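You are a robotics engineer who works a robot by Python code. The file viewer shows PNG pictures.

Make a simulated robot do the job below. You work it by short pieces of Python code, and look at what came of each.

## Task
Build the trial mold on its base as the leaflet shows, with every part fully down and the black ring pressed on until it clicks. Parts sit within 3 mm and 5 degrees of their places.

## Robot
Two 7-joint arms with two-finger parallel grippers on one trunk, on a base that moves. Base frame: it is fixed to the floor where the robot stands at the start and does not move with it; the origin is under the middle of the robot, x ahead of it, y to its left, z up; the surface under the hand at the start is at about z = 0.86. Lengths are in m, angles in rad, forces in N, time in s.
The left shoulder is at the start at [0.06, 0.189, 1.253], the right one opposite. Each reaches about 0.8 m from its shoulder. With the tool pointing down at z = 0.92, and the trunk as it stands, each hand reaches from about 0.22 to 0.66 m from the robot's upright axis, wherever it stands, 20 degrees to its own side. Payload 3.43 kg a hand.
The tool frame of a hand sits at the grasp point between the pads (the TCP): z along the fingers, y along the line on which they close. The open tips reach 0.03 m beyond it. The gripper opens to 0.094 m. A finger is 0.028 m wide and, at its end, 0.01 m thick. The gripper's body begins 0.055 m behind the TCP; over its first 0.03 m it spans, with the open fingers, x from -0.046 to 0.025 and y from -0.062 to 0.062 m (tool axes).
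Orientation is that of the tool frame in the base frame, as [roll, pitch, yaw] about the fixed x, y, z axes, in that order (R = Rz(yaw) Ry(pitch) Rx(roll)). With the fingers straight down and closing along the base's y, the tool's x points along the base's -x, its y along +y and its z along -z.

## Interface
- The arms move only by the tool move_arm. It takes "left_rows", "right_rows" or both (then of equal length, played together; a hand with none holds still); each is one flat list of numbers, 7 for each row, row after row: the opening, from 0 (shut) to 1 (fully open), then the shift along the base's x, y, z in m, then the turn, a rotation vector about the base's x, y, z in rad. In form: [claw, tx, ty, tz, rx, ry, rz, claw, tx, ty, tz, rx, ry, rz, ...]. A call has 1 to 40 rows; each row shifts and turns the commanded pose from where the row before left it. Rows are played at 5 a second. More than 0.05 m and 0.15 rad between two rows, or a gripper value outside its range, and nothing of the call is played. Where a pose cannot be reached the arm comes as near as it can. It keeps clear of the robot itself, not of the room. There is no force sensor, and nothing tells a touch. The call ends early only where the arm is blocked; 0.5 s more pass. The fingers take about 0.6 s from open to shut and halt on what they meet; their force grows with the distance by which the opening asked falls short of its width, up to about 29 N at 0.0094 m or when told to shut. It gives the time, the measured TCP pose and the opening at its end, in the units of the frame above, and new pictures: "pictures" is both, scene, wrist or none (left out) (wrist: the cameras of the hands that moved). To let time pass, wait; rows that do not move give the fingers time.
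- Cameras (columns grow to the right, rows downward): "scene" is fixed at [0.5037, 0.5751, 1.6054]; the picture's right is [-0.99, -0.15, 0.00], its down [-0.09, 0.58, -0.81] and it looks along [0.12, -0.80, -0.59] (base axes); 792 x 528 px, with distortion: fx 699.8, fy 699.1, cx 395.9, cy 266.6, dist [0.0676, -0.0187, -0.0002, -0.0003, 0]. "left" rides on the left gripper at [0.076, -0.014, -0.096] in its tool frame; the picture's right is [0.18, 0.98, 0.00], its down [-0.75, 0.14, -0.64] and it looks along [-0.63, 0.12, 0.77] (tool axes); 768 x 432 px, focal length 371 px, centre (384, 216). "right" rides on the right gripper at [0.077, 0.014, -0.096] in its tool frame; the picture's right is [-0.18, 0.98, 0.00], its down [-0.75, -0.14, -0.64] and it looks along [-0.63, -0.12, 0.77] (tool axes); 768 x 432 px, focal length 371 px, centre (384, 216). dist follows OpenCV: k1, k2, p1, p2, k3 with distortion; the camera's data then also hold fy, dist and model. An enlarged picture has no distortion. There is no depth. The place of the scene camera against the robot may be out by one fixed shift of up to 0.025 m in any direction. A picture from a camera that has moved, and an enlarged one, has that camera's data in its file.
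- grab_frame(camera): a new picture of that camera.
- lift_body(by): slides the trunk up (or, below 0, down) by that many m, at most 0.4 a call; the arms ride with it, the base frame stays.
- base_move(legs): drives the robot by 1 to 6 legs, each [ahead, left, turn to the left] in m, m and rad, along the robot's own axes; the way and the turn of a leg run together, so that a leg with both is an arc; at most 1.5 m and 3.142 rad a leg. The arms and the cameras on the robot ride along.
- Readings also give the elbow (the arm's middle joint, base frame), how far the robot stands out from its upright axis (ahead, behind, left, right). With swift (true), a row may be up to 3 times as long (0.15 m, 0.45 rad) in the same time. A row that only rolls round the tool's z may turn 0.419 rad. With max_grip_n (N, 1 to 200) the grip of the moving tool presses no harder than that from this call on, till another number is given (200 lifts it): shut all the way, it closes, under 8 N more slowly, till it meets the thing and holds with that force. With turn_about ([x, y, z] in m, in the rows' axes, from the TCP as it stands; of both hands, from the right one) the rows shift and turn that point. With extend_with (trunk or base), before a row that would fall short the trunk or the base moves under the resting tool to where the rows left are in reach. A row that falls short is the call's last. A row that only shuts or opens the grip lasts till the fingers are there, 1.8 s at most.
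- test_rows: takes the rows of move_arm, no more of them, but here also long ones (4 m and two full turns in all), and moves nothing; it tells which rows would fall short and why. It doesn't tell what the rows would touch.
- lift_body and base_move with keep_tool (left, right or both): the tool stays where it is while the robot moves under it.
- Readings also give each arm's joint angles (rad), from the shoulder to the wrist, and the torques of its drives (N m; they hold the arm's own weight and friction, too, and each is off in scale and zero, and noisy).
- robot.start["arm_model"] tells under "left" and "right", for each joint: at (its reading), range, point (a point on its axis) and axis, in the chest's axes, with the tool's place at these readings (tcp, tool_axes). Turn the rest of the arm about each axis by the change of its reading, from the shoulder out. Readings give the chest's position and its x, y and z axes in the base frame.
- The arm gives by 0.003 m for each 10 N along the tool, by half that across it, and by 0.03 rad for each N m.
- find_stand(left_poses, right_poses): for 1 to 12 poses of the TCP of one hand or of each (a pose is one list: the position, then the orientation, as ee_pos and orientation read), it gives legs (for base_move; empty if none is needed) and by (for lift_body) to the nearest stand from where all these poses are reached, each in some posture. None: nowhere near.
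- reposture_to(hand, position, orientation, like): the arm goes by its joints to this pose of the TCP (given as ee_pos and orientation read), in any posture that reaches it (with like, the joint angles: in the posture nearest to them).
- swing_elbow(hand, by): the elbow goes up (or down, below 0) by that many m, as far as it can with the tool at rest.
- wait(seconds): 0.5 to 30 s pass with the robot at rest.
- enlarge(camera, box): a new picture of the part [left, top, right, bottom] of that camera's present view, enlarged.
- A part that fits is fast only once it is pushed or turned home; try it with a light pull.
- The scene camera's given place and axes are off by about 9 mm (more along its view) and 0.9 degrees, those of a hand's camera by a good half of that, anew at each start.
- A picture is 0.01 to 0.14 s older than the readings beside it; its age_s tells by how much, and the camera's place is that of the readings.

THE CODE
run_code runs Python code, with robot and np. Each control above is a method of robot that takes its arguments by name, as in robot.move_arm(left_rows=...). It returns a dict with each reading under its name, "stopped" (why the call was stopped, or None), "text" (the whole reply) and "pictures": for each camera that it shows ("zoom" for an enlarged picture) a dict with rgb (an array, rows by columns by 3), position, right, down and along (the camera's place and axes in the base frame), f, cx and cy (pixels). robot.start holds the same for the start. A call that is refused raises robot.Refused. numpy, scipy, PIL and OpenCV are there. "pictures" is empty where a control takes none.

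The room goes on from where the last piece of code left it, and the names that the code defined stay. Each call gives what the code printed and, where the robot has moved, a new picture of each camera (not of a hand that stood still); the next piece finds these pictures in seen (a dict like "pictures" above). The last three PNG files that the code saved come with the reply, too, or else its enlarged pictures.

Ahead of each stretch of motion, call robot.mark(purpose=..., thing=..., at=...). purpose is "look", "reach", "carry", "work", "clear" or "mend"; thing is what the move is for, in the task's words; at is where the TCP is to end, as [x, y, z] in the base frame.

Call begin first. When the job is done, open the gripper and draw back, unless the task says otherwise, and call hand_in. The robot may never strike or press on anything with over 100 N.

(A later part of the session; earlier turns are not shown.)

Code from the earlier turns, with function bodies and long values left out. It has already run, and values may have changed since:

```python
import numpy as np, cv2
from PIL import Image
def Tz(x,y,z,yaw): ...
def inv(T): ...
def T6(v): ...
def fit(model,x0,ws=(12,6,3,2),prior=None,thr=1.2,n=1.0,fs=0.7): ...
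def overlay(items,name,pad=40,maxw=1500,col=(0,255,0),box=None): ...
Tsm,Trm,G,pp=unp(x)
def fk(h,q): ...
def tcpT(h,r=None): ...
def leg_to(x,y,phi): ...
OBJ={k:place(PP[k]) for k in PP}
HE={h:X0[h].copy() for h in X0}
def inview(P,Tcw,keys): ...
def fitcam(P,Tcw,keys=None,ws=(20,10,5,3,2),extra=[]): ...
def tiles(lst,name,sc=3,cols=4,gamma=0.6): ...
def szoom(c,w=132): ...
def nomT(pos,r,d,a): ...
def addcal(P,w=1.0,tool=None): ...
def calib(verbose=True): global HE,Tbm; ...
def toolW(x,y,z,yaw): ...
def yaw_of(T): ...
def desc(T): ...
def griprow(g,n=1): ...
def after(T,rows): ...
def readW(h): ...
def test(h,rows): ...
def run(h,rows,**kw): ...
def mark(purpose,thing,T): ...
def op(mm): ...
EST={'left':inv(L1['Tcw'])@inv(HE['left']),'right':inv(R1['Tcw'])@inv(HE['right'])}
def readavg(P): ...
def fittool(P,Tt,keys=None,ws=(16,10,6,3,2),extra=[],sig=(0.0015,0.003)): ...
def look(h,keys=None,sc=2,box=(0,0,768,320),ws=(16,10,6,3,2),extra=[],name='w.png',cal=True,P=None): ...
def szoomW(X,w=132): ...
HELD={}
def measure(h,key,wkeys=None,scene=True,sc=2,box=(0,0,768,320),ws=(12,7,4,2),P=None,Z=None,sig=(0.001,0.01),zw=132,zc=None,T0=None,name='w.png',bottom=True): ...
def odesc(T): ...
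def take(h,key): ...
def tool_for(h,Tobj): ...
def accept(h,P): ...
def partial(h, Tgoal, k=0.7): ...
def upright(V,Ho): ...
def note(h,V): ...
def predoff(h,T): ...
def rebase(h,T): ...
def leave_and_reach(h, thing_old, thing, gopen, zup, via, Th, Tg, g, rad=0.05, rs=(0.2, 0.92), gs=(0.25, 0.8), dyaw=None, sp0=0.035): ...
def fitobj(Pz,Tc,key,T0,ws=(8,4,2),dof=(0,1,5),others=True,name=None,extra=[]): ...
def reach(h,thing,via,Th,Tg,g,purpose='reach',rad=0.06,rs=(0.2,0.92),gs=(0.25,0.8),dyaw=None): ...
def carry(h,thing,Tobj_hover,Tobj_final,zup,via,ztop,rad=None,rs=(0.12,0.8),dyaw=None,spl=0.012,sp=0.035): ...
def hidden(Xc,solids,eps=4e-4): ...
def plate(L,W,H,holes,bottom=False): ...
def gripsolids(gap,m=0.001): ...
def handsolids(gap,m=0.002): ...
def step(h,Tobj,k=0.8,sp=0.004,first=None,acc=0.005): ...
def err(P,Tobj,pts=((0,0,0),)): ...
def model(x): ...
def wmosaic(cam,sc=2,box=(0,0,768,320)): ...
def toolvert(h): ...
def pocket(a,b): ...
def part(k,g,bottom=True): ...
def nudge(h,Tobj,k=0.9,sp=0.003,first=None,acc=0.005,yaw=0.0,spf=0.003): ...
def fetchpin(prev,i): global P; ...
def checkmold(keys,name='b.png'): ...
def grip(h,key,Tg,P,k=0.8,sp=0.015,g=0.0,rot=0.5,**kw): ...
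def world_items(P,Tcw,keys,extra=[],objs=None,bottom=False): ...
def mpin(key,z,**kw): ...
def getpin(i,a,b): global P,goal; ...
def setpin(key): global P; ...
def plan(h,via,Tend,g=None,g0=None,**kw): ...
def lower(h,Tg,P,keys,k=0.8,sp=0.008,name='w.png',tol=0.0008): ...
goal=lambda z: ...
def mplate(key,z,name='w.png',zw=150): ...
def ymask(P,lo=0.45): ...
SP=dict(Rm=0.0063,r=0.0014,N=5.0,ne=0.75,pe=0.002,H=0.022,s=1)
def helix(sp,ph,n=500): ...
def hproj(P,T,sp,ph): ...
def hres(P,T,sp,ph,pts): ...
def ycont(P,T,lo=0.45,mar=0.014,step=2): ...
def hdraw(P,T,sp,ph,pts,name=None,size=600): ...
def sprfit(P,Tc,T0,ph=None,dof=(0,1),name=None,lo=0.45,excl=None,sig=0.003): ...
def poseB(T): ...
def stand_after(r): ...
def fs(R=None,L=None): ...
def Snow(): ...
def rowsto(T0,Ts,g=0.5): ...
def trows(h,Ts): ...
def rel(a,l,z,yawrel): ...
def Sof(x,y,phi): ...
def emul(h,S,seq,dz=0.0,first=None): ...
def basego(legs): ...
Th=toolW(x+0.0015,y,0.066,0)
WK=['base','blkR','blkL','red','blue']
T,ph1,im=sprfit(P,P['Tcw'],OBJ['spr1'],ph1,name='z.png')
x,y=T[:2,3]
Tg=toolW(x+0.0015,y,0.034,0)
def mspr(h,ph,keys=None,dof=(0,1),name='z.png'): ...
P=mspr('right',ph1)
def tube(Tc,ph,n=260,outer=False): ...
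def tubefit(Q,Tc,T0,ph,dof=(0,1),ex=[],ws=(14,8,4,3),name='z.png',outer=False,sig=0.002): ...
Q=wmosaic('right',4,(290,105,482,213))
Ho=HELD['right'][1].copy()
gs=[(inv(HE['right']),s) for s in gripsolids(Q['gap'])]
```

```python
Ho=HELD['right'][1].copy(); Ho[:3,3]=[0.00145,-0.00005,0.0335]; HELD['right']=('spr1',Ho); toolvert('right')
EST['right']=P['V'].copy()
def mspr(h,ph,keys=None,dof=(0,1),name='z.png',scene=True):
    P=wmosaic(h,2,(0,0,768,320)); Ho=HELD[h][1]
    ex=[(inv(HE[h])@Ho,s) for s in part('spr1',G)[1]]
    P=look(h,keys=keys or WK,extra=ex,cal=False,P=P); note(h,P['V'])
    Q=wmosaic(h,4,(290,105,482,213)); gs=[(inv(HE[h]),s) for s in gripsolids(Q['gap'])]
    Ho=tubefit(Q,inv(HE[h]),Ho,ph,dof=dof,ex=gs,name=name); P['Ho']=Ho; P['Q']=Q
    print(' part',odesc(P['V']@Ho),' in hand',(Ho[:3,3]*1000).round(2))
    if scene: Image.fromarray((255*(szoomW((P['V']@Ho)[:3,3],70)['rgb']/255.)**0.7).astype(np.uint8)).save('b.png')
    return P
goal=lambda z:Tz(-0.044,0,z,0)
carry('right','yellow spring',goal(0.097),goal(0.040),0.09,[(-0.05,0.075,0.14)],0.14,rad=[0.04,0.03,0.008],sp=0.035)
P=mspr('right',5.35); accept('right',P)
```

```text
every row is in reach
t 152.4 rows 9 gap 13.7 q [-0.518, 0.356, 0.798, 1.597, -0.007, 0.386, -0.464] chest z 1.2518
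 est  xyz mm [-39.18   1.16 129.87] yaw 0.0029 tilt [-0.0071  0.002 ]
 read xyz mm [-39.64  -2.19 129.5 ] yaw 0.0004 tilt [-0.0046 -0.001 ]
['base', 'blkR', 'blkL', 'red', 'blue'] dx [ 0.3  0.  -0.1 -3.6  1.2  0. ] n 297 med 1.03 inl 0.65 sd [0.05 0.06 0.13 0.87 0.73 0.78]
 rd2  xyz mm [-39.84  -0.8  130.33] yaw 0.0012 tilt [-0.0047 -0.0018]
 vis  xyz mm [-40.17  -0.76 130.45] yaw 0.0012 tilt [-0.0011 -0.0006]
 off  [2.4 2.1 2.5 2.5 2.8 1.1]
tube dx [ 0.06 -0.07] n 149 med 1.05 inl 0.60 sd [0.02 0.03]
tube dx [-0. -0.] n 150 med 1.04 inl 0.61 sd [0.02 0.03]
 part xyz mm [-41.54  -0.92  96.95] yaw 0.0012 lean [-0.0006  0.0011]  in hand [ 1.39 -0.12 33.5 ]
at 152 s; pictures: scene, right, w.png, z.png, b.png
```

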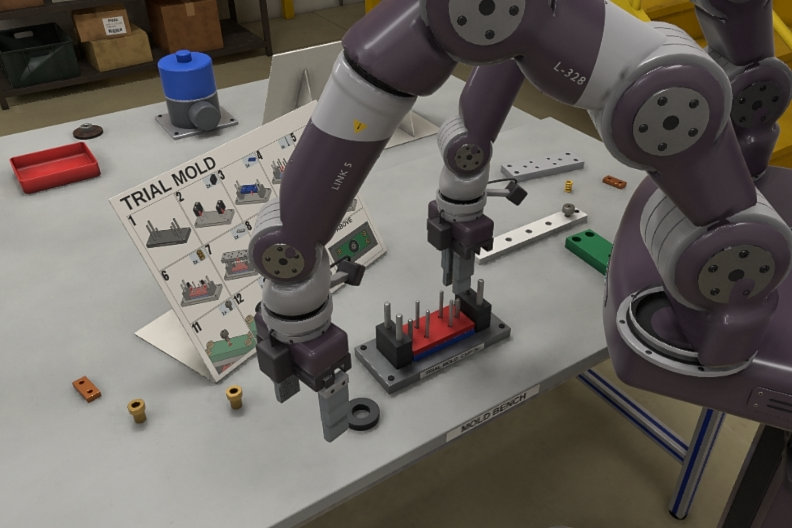

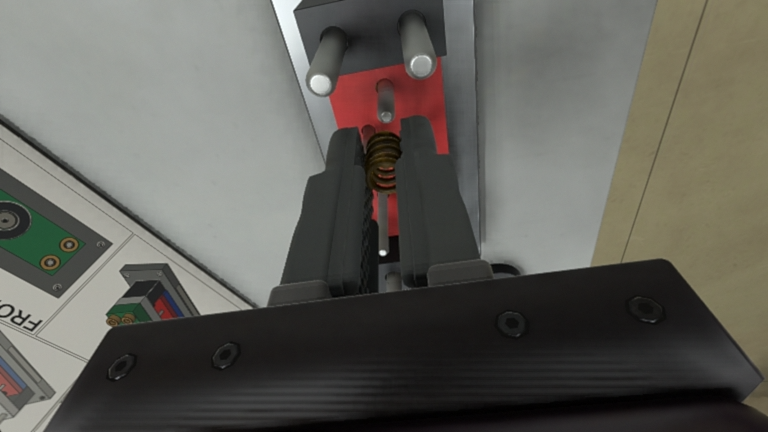

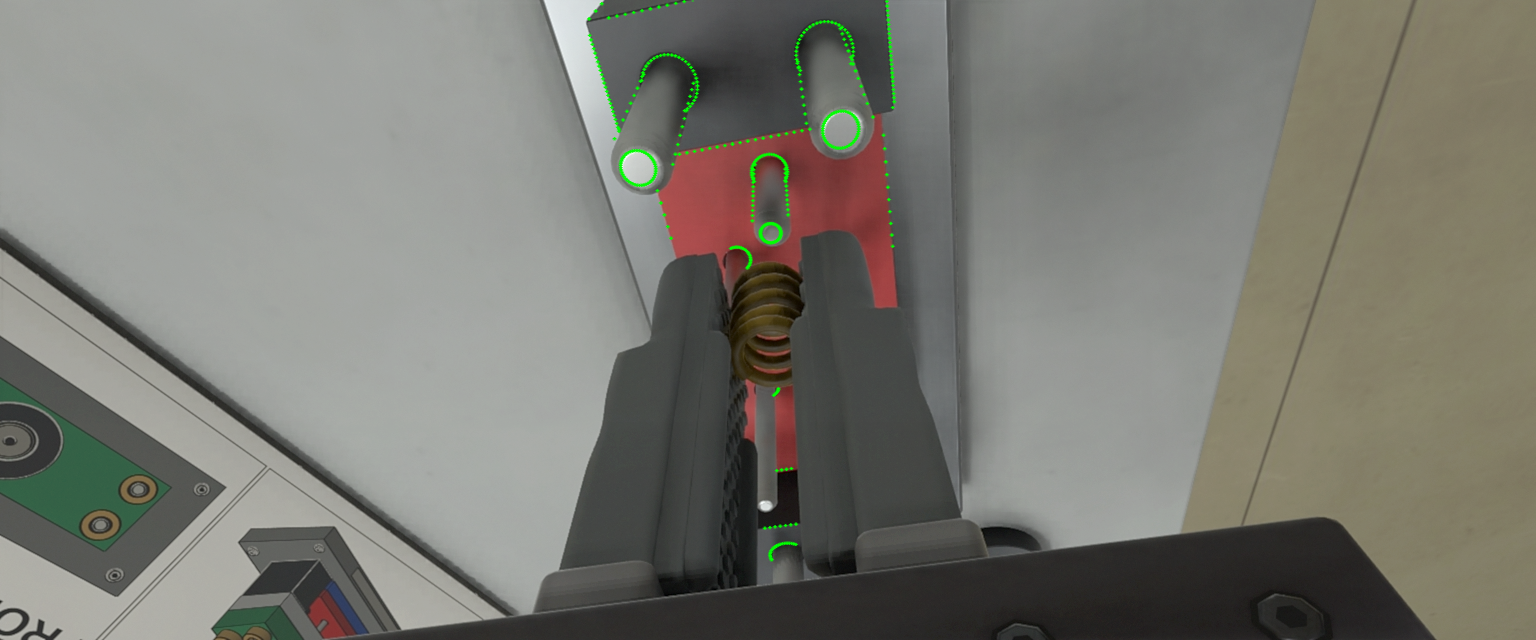

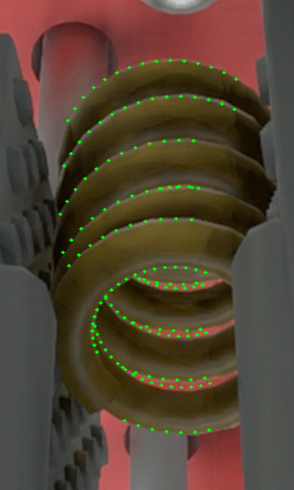

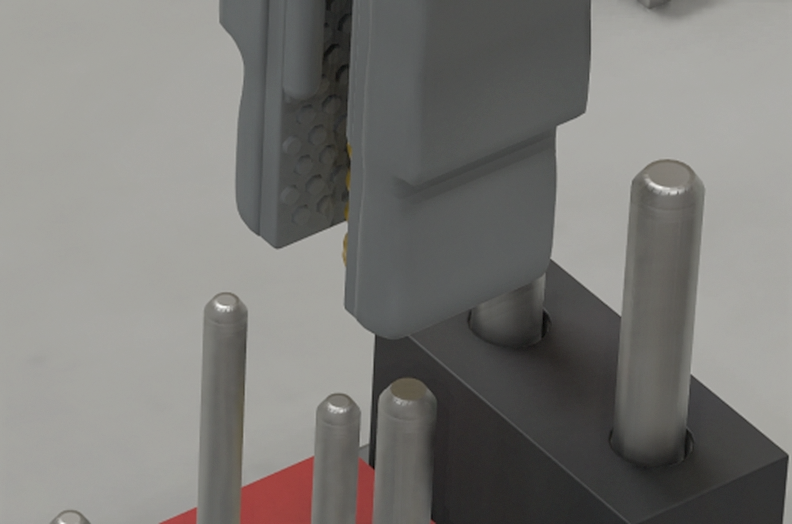

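```python
nudge('right',goal(0.0785),k=0.9,first=0.004,sp=0.008,spf=0.005)
P=mspr('right',5.35); accept('right',P)
```

```text
t 153.4 rows 4 gap 13.7 q [-0.52, 0.403, 0.819, 1.574, -0.007, 0.34, -0.463] chest z 1.2518
 est  xyz mm [-42.39   0.07 112.  ] yaw 0.0012 tilt [-0.0011 -0.0006]
 read xyz mm [-42.56   0.54 111.3 ] yaw 0.0004 tilt [-0.0046 -0.001 ]
['base', 'blkR', 'blkL', 'red', 'blue'] dx [-1.2  0.1  0.8 -4.1  3.3 -0.8] n 241 med 0.96 inl 0.67 sd [0.05 0.05 0.12 0.85 0.74 0.99]
 rd2  xyz mm [-42.98   0.59 110.99] yaw -0.0003 tilt [-0.0048 -0.0012]
 vis  xyz mm [-41.82   0.66 110.15] yaw 0.0005 tilt [-0.0007  0.0022]
 off  [3.  2.7 0.6 2.9 5.6 0.3]
tube dx [ 0.11 -0.12] n 149 med 0.94 inl 0.72 sd [0.02 0.02]
tube dx [-0. -0.] n 149 med 1.00 inl 0.72 sd [0.02 0.02]
 part xyz mm [-43.17   0.4   76.65] yaw 0.0005 lean [0.0022 0.0007]  in hand [ 1.28 -0.24 33.5 ]
at 153 s; pictures: scene, right, w.png, z.png, b.png
```

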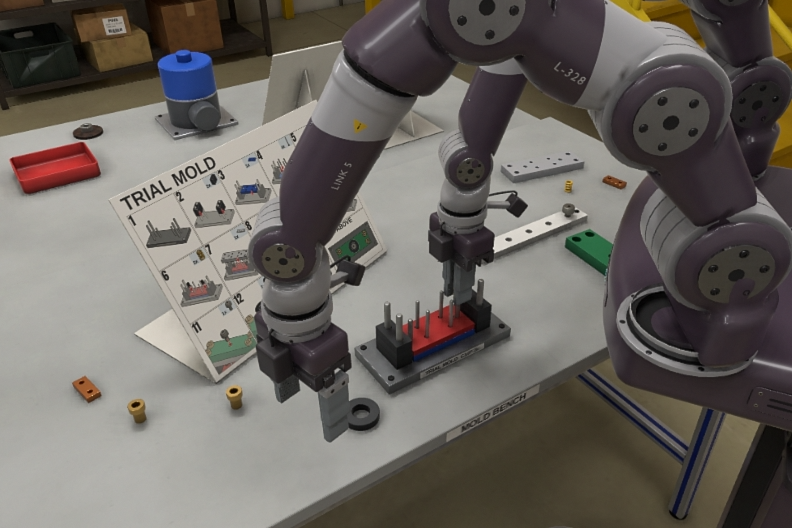

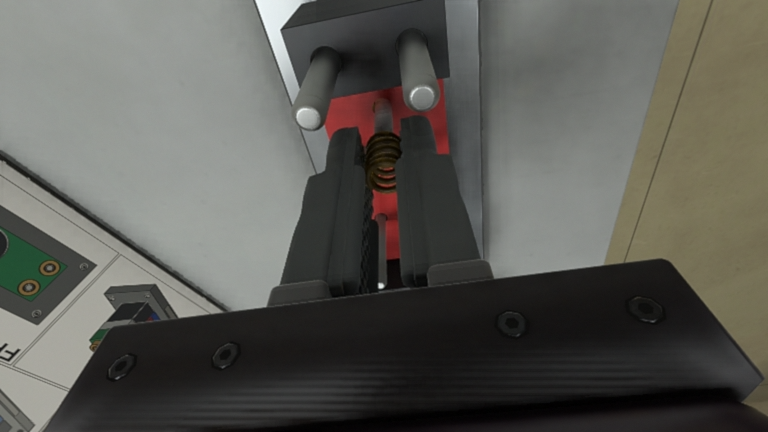

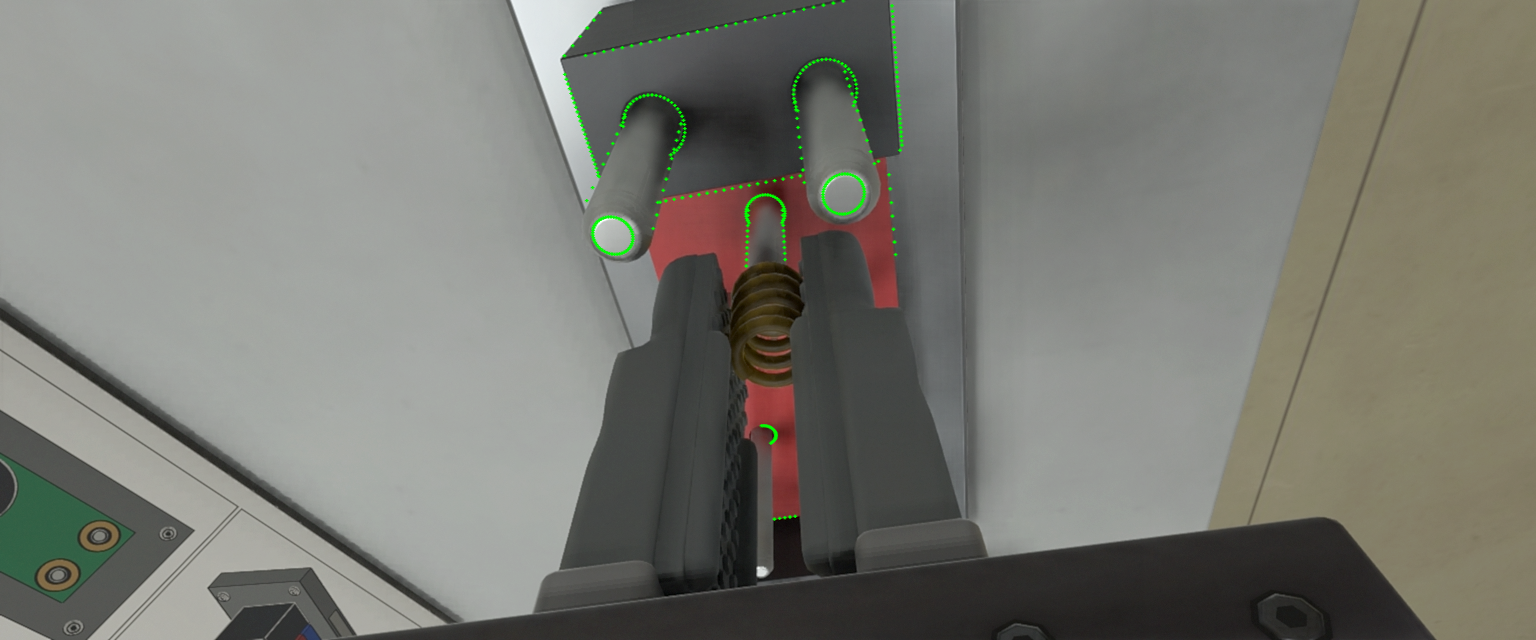

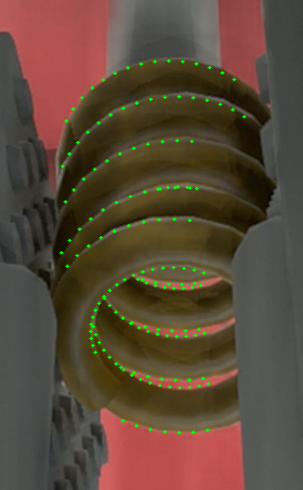

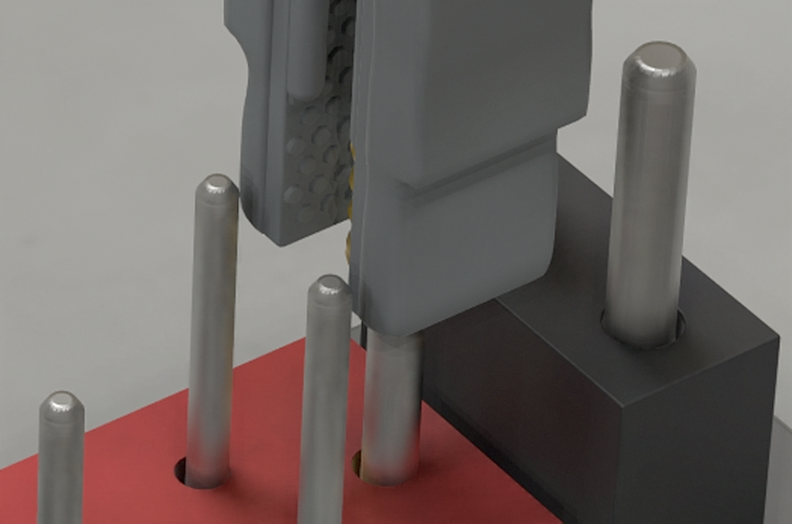

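```python
nudge('right',goal(0.066),k=0.7,first=0.001,sp=0.005,spf=0.002)
P=mspr('right',5.35); accept('right',P)
```

```text
t 154.3 rows 3 gap 13.7 q [-0.518, 0.426, 0.829, 1.564, -0.007, 0.316, -0.463] chest z 1.2518
 est  xyz mm [-42.4    0.39  99.5 ] yaw 0.0005 tilt [-0.0007  0.0022]
 read xyz mm [-43.59  -0.02 101.4 ] yaw 0.0004 tilt [-0.0056 -0.003 ]
['base', 'blkR', 'blkL', 'red', 'blue'] dx [-1.3 -0.2  1.1 -2.3 -0.7 -1.4] n 209 med 0.63 inl 0.74 sd [0.04 0.04 0.1  0.85 0.66 0.93]
 rd2  xyz mm [-44.14   0.86 101.4 ] yaw 0.0015 tilt [-0.0047 -0.0025]
 vis  xyz mm [-42.81   0.65 100.28] yaw 0.0029 tilt [-0.0023 -0.0032]
 off  [2.6 3.  1.4 1.3 0.3 2.8]
tube dx [0.04 0.01] n 149 med 0.95 inl 0.75 sd [0.02 0.03]
tube dx [-0.01 -0.01] n 149 med 0.95 inl 0.73 sd [0.02 0.03]
 part xyz mm [-43.96   0.33  66.77] yaw 0.0029 lean [-0.0032  0.0023]  in hand [ 1.25 -0.24 33.5 ]
at 154 s; pictures: scene, right, w.png, z.png, b.png
```

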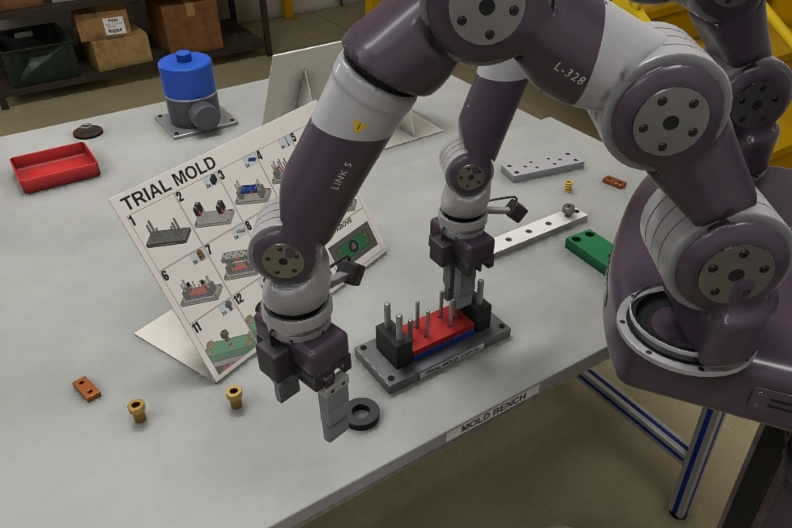

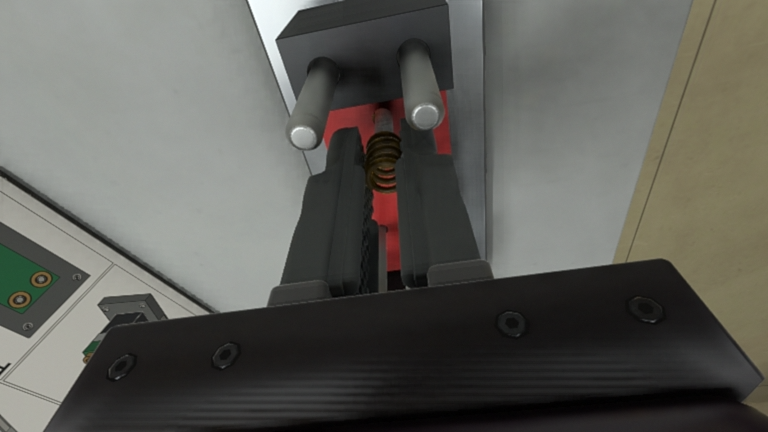

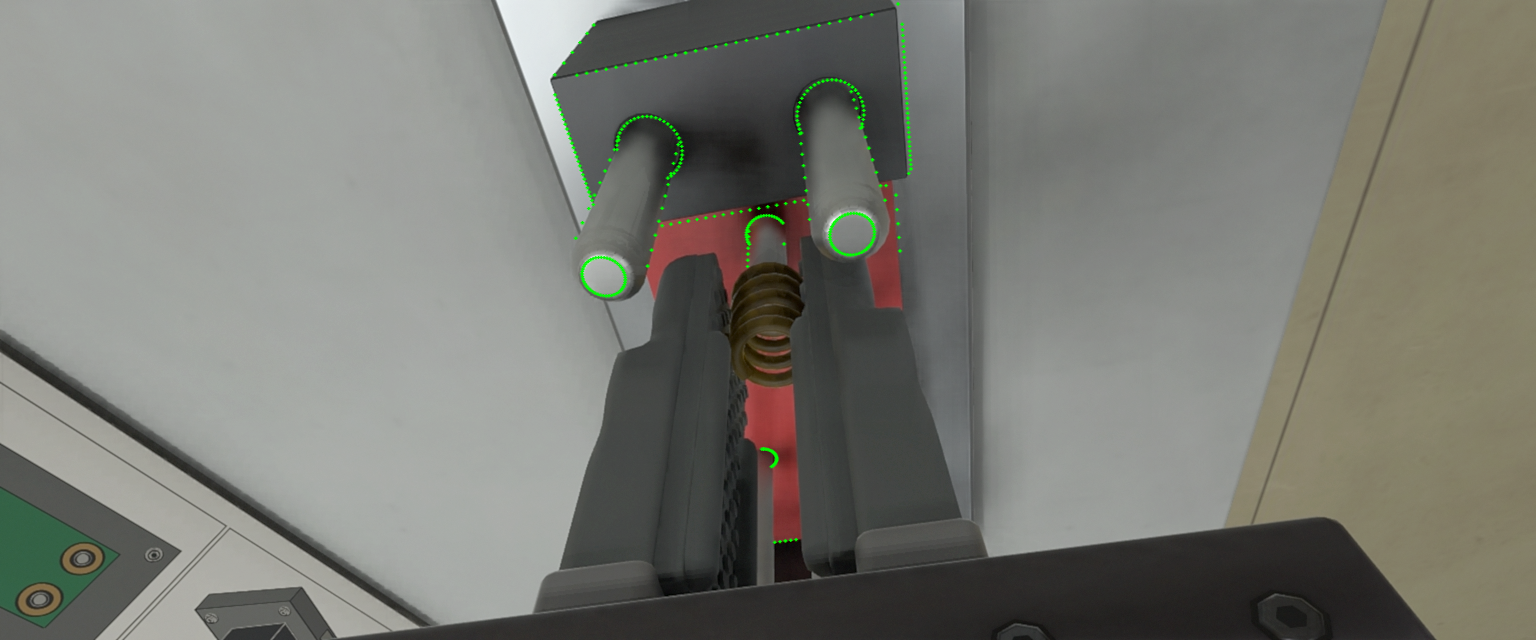

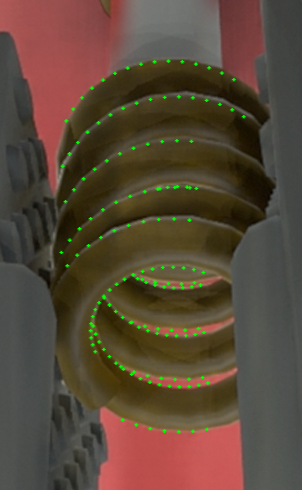

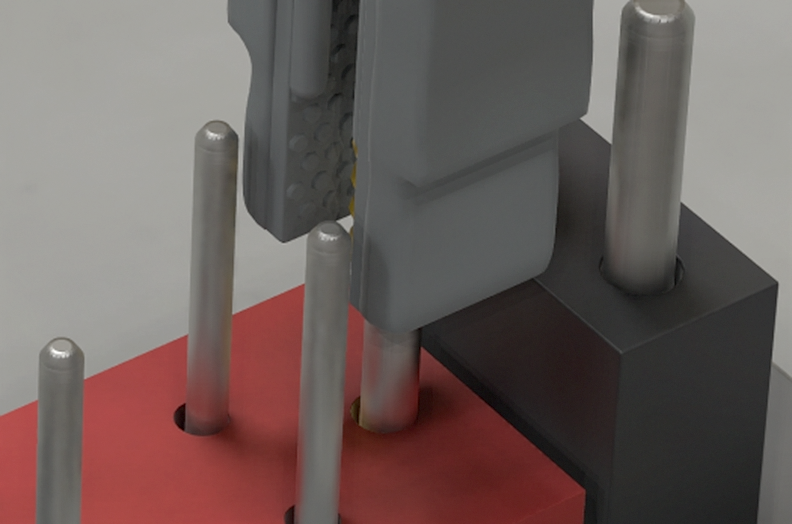

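```python
nudge('right',goal(0.040),k=0.5,sp=0.010)
P=mspr('right',5.35,keys=['base','blkR','red']); accept('right',P)
Z2=szoomW((-0.518,-0.239,0.01),40); OBJ['spr2'],ph2,_=sprfit(Z2,Tsm,OBJ['spr2'],None,name='z.png'); print(odesc(OBJ['spr2']),ph2)
```

```text
t 155.4 rows 4 gap 13.7 q [-0.52, 0.508, 0.846, 1.51, -0.01, 0.274, -0.457] chest z 1.2515
 est  xyz mm [-42.83   0.48  73.5 ] yaw 0.0029 tilt [-0.0023 -0.0032]
 read xyz mm [-42.66   0.89  74.1 ] yaw 0.0004 tilt [-0.0046 -0.001 ]
['base', 'blkR', 'red'] dx [-1.2 -1.   0.1 -2.7 -2.  -1.2] n 217 med 0.73 inl 0.75 sd [0.03 0.03 0.08 0.75 0.81 0.92]
 rd2  xyz mm [-43.39   1.82  74.01] yaw 0.0003 tilt [-0.0044 -0.0009]
 vis  xyz mm [-42.14   0.84  73.91] yaw 0.0015 tilt [-0.0017 -0.0029]
 off  [3.3 3.3 1.8 1.9 0.6 1.3]
tube dx [-0.26  0.2 ] n 108 med 0.70 inl 0.81 sd [0.02 0.03]
tube dx [0. 0.] n 107 med 0.67 inl 0.79 sd [0.02 0.03]
 part xyz mm [-43.56   0.75  40.4 ] yaw 0.0015 lean [-0.0029  0.0017]  in hand [ 1.51 -0.04 33.5 ]
spring dx [-0.03  1.21] ph 5.73 n 268 med 0.07 inl 0.95
xyz mm [-517.87 -237.46    0.  ] yaw 0.0000 lean [0. 0.] -0.5555793366336966
at 155 s; pictures: scene, right, w.png, b.png, z.png
```

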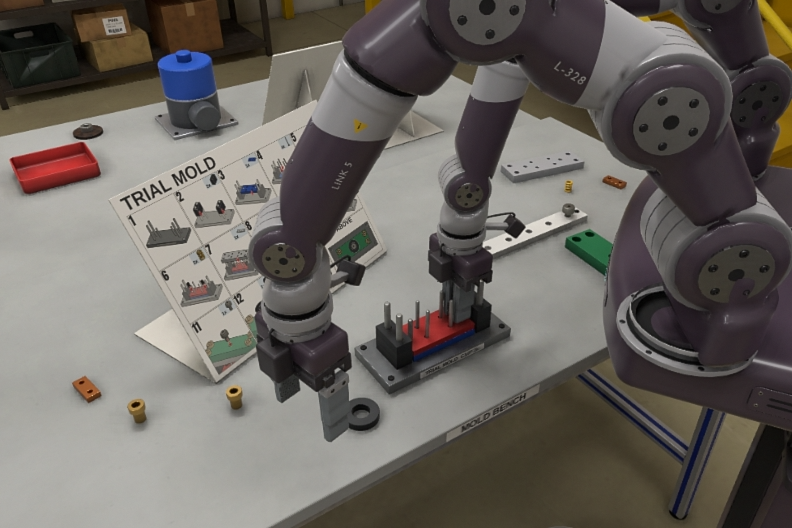

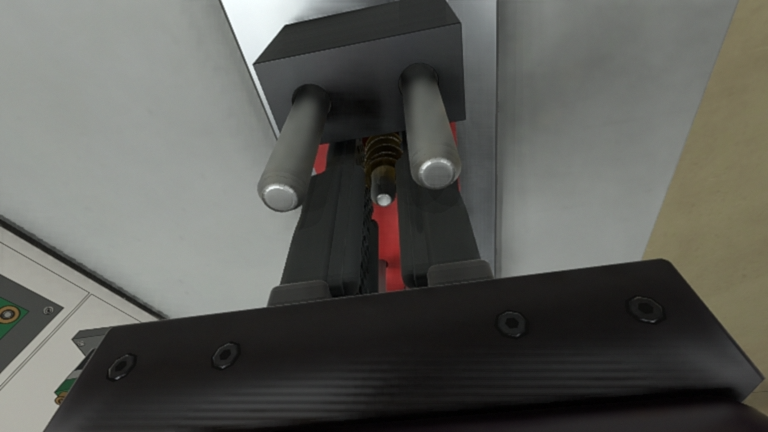

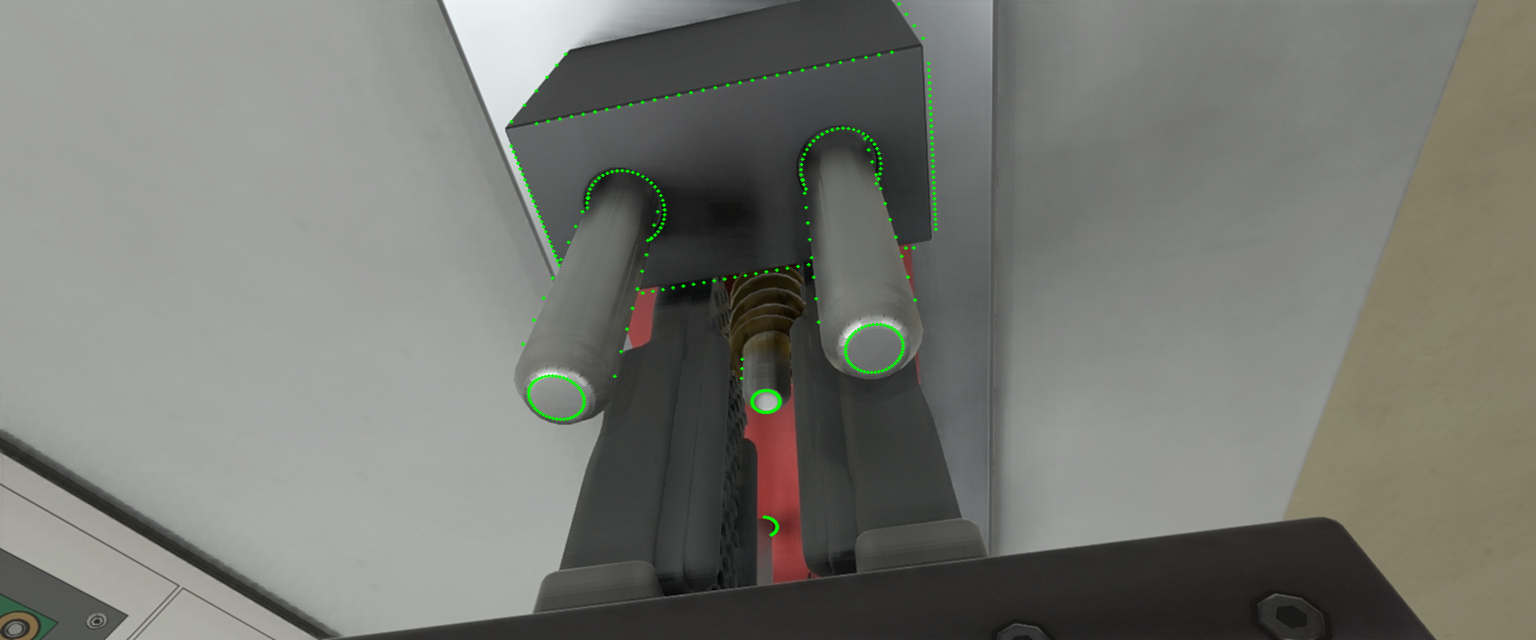

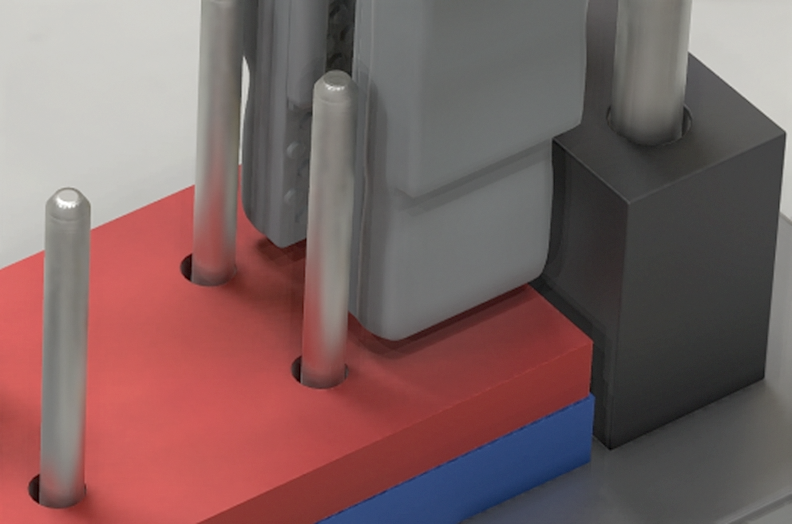

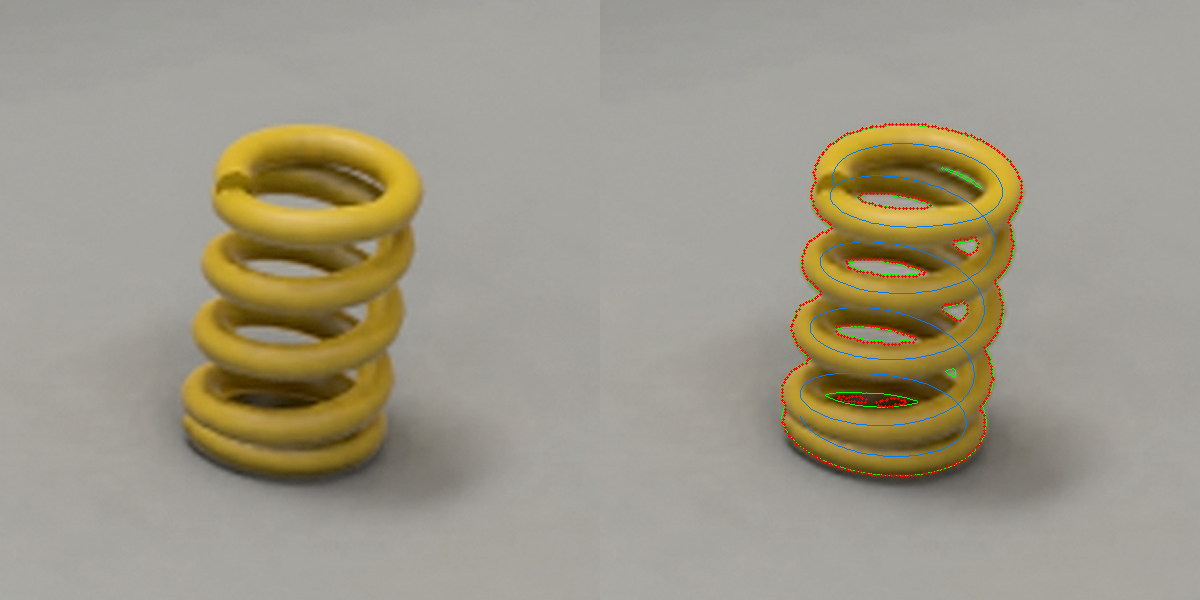

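```python
HELD.pop('right'); OBJ['spr1']=Tz(-0.044,0,0.040,0); OBJ['red']=Tz(0.0003,0,0.030,0)
x,y=OBJ['spr2'][:2,3]; Tg=toolW(x-0.0015,y,0.034,0); Th=toolW(x-0.0015,y,0.066,0)
leave_and_reach('right','yellow spring','yellow spring',op(38),0.165,[(-0.25,-0.11,0.165),(x-0.0015,y,0.115)],Th,Tg,op(38),rad=[0.02,0.1,0.04],sp0=0.028)
P=look('right',keys=['gray','rack','orR','sprue'][:3],cal=False); note('right',P['V'])
T,ph2,im=sprfit(P,P['Tcw'],OBJ['spr2'],5.73,name='z.png'); print(odesc(T))
Z=szoomW((-0.03,0,0.06),80); Image.fromarray((255*(Z['rgb']/255.)**0.7).astype(np.uint8)).save('b.png')
```

```text
every row is in reach
t 156.0 rows 1 gap 37.9 q [-0.522, 0.508, 0.845, 1.51, -0.01, 0.276, -0.456] chest z 1.2515
 est  xyz mm [-42.14   0.84  73.91] yaw 0.0015 tilt [-0.0017 -0.0029]
 read xyz mm [-40.85   0.36  74.1 ] yaw 0.0004 tilt [-0.0046  0.001 ]
t 160.6 rows 18 gap 37.9 q [0.972, 0.749, 0.668, 1.239, 0.007, 0.483, -1.967] chest z 1.2478
 est  xyz mm [-516.05 -236.68   65.76] yaw -0.0006 tilt [-0.0007  0.0004]
 read xyz mm [-517.14 -238.94   64.5 ] yaw 0.0004 tilt [-0.0026 -0.001 ]
['gray', 'rack'] dx [-0.1  0.1 -0.6 -0.2  1.4 -0.4] n 263 med 0.47 inl 0.82 sd [0.1  0.11 0.1  0.71 1.11 0.65]
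 rd2  xyz mm [-516.73 -238.11   64.65] yaw 0.0005 tilt [-0.0031 -0.0008]
 vis  xyz mm [-516.59 -238.01   65.21] yaw 0.0008 tilt [-0.0029  0.0006]
 off  [ 2.7  2.   1.3 -0.2  0.8  2.8]
spring dx [-0.13  0.48] ph 5.62 n 78 med 0.10 inl 0.94
xyz mm [-518.01 -236.98    0.  ] yaw 0.0000 lean [0. 0.]
at 161 s; pictures: scene, right, w.png, z.png, b.png
```

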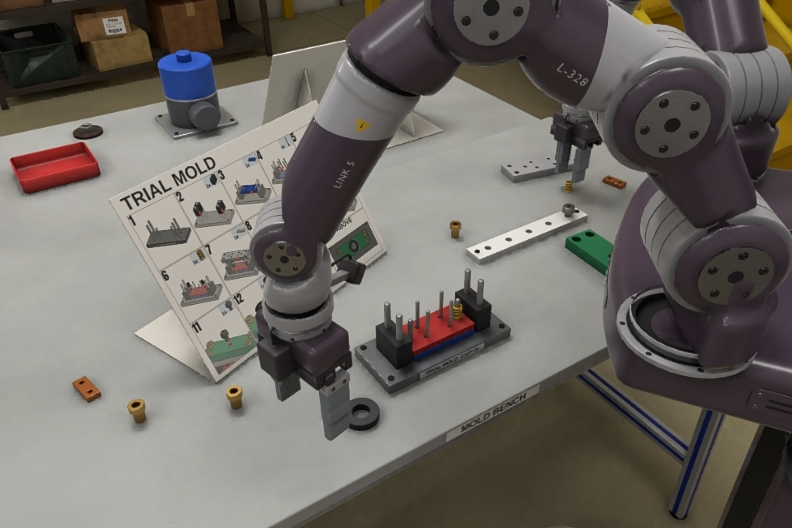

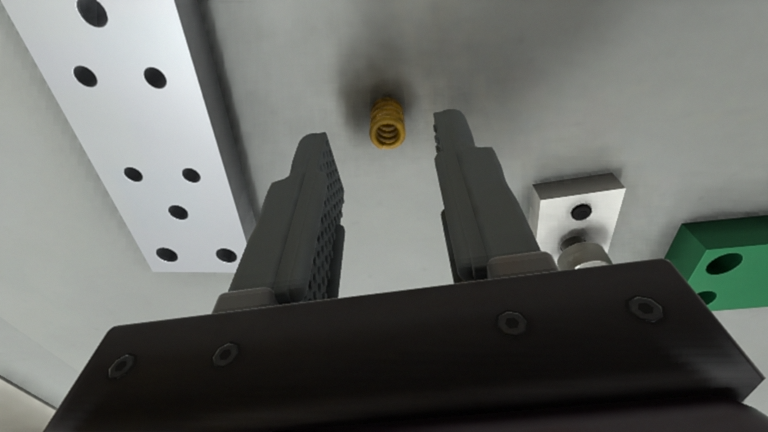

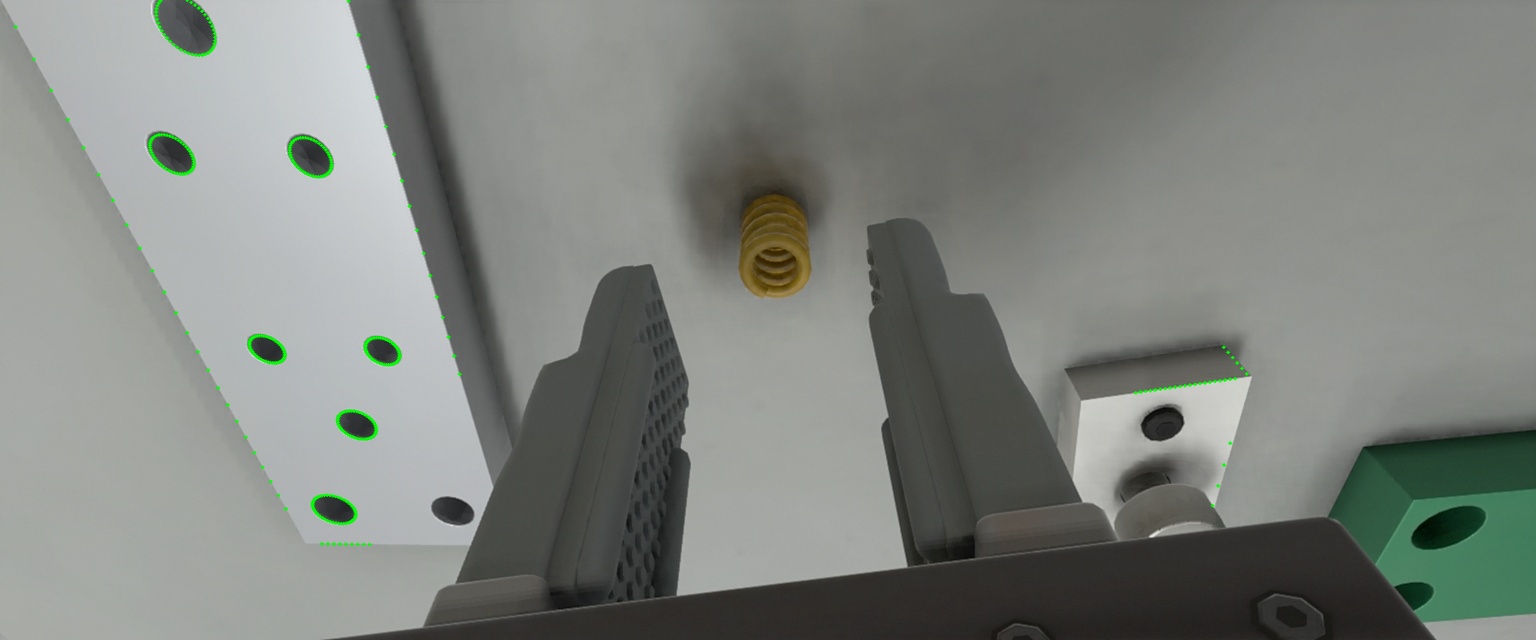

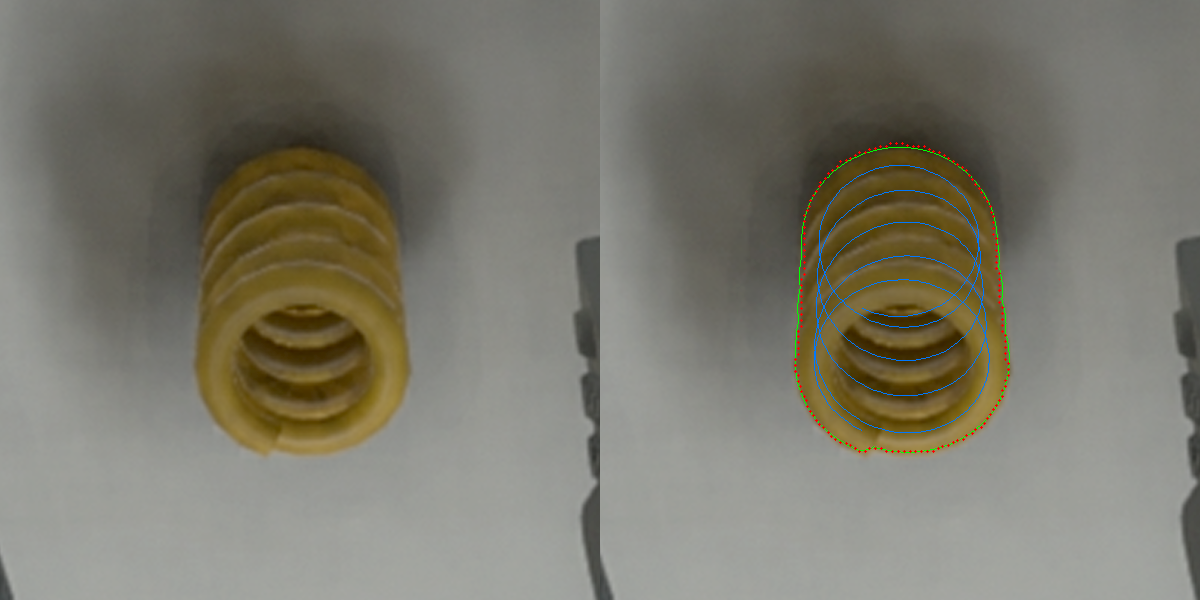

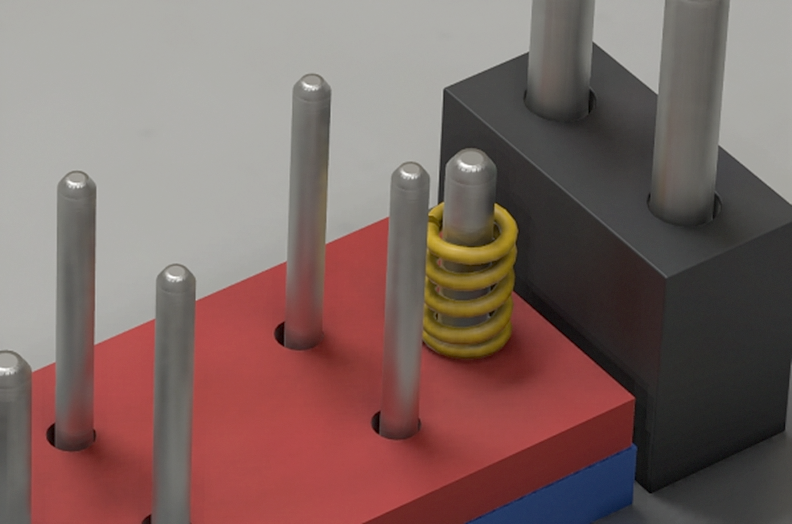

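```python
OBJ['spr2']=T; x,y=T[:2,3]; Tg=toolW(x-0.0015,y,0.034,0)
grip('right','spr2',Tg,P,k=0.9,sp=0.012)
P=look('right',keys=['gray','rack'],cal=False); note('right',P['V']); EST['right']=P['V'].copy()
Ho=inv(P['V'])@T; print('by world',(Ho[:3,3]*1000).round(2)); HELD['right']=('spr2',Ho); toolvert('right'); Ho=HELD['right'][1]; Ho[1,3]=0
Q=wmosaic('right',4,(290,105,482,213)); gs=[(inv(HE['right']),s) for s in gripsolids(Q['gap'])]
for dof in ((0,1,2),(0,1)):
    H1=tubefit(Q,inv(HE['right']),Ho,5.68,dof=dof,ex=gs); print((H1[:3,3]*1000).round(2),odesc(P['V']@H1))
```

```text
t 162.3 rows 5 gap 13.5 q [0.984, 0.843, 0.668, 1.18, 0.007, 0.449, -1.979] chest z 1.2478
 est  xyz mm [-519.22 -237.08   34.  ] yaw 0.0004 tilt [-0.0014  0.0003]
 read xyz mm [-521.88 -239.01   33.9 ] yaw 0.0004 tilt [ 0.0006 -0.003 ]
['gray', 'rack'] dx [-1.5  1.3  0.6  0.1  1.  -0.2] n 277 med 0.50 inl 0.86 sd [0.07 0.08 0.06 0.58 0.99 0.68]
 rd2  xyz mm [-522.02 -238.09   33.86] yaw 0.0007 tilt [-0.0004 -0.0027]
 vis  xyz mm [-520.5  -236.8    33.31] yaw 0.0010 tilt [-0.0005 -0.0017]
 off  [ 1.5  2.3  0.6  0.7 -1.2  3.3]
by world [-2.43 -0.17 33.31]
tube dx [-0.39 -0.    1.42] n 131 med 0.95 inl 0.73 sd [0.18 0.05 0.28]
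tube dx [-0.05  0.01  0.07] n 131 med 0.95 inl 0.70 sd [0.17 0.05 0.28]
[-2.    0.   31.82] xyz mm [-518.45 -236.81    1.49] yaw 0.0010 lean [-0.0017  0.0005]
tube dx [ 0.41 -0.1 ] n 134 med 0.81 inl 0.69 sd [0.02 0.02]
tube dx [-0.01  0.02] n 132 med 0.77 inl 0.71 sd [0.02 0.02]
[-2.83 -0.09 33.31] xyz mm [-517.61 -236.9     0.  ] yaw 0.0010 lean [-0.0017  0.0005]
at 162 s; pictures: scene, right, w.png, z.png
```

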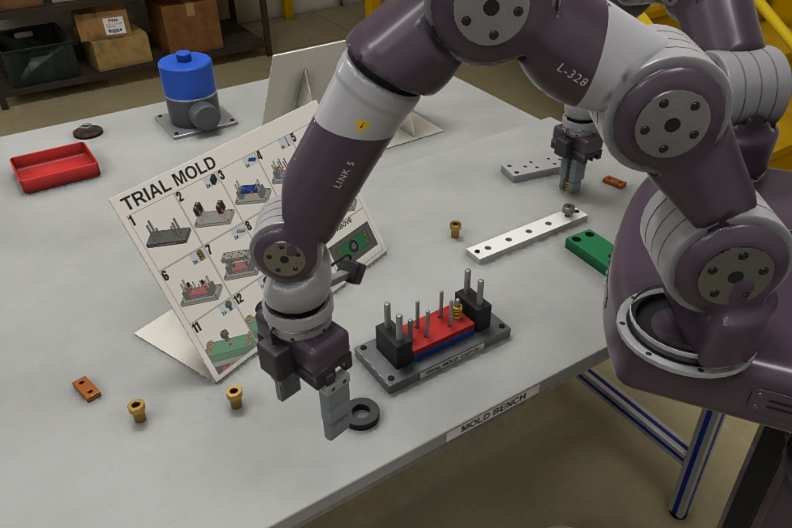

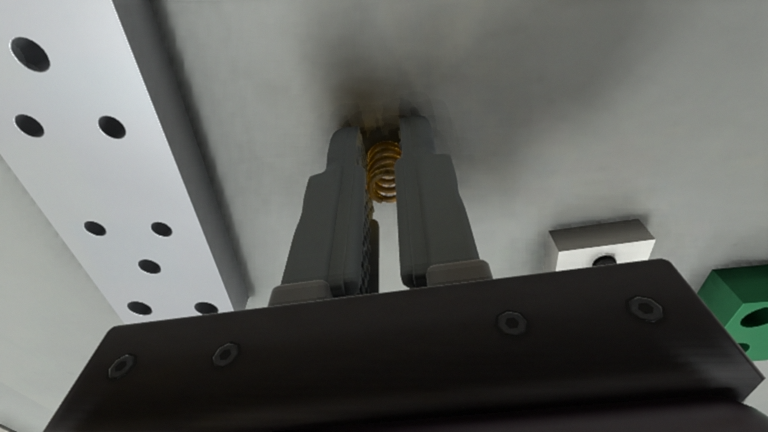

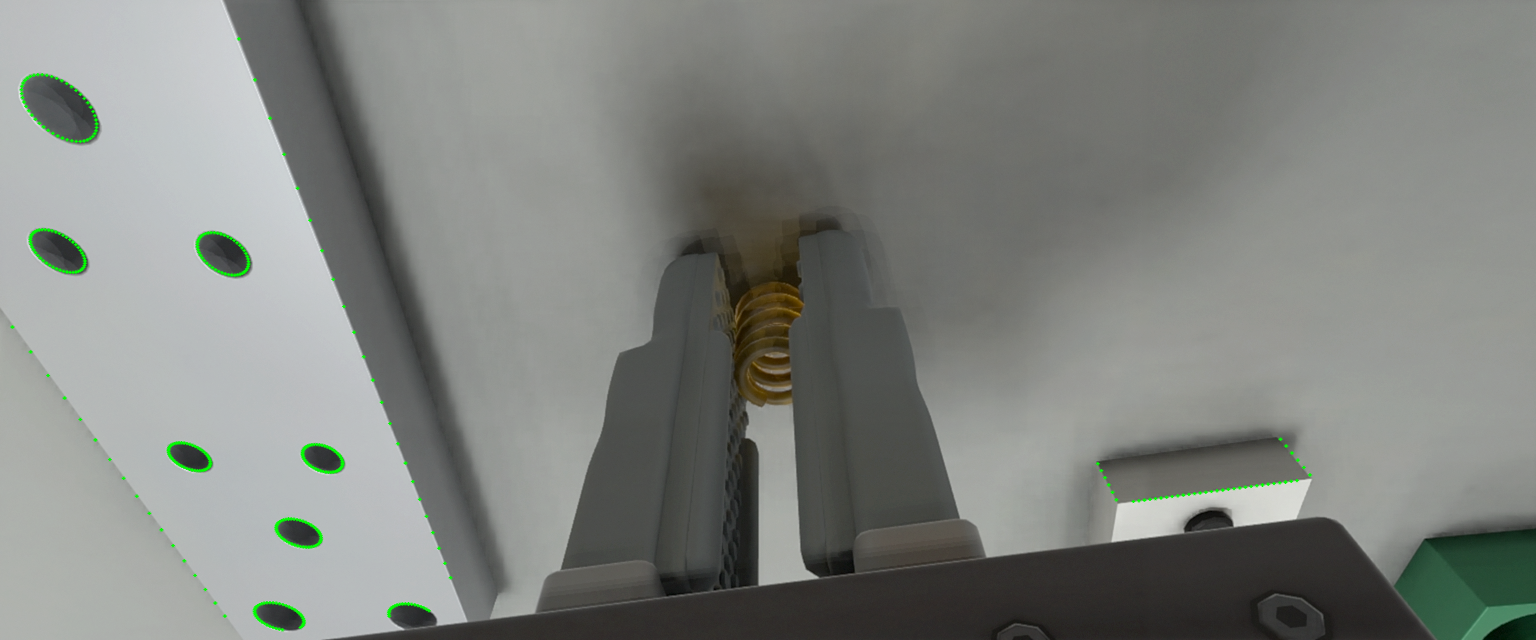

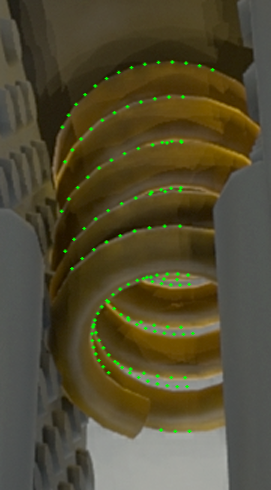

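```python
Ho=HELD['right'][1]; Ho[:3,3]=[-0.0027,-0.0001,0.0332]
goal=lambda z:Tz(0.044,0,z,0)
carry('right','yellow spring',goal(0.097),goal(0.040),0.10,[(-0.25,-0.15,0.135),(0.02,-0.07,0.142)],0.14,rad=[0.05,0.1,0.05,0.008],sp=0.04)
WK=['base','blkR','blkL','red']
P=mspr('right',5.68); accept('right',P)
```

```text
every row is in reach
t 167.7 rows 22 gap 13.5 q [-0.607, 0.581, 0.621, 1.358, -0.002, 0.576, -0.38] chest z 1.2466
 est  xyz mm [ 41.74  -0.46 128.54] yaw 0.0030 tilt [-0.0021 -0.0048]
 read xyz mm [ 42.01  -0.53 132.5 ] yaw 0.0004 tilt [-0.0006 -0.003 ]
['base', 'blkL', 'red'] dx [-0.5 -0.5  0.5 -3.3 -0.4  0.6] n 139 med 0.58 inl 0.78 sd [0.2  0.17 0.29 1.82 1.78 1.56]
 rd2  xyz mm [ 41.87   0.47 132.1 ] yaw -0.0001 tilt [-0.0014 -0.0018]
 vis  xyz mm [ 42.4   -0.01 131.64] yaw -0.0006 tilt [ 0.0019 -0.0023]
 off  [ 2.1  2.7  3.7  4.7  1.3 -0.3]
tube dx [ 0.12 -0.08] n 132 med 1.09 inl 0.72 sd [0.02 0.03]
tube dx [-0.02  0.01] n 133 med 1.00 inl 0.73 sd [0.02 0.03]
 part xyz mm [45.28 -0.13 98.45] yaw -0.0006 lean [-0.0023 -0.0019]  in hand [-2.81 -0.18 33.2 ]
at 168 s; pictures: scene, right, w.png, z.png, b.png
```

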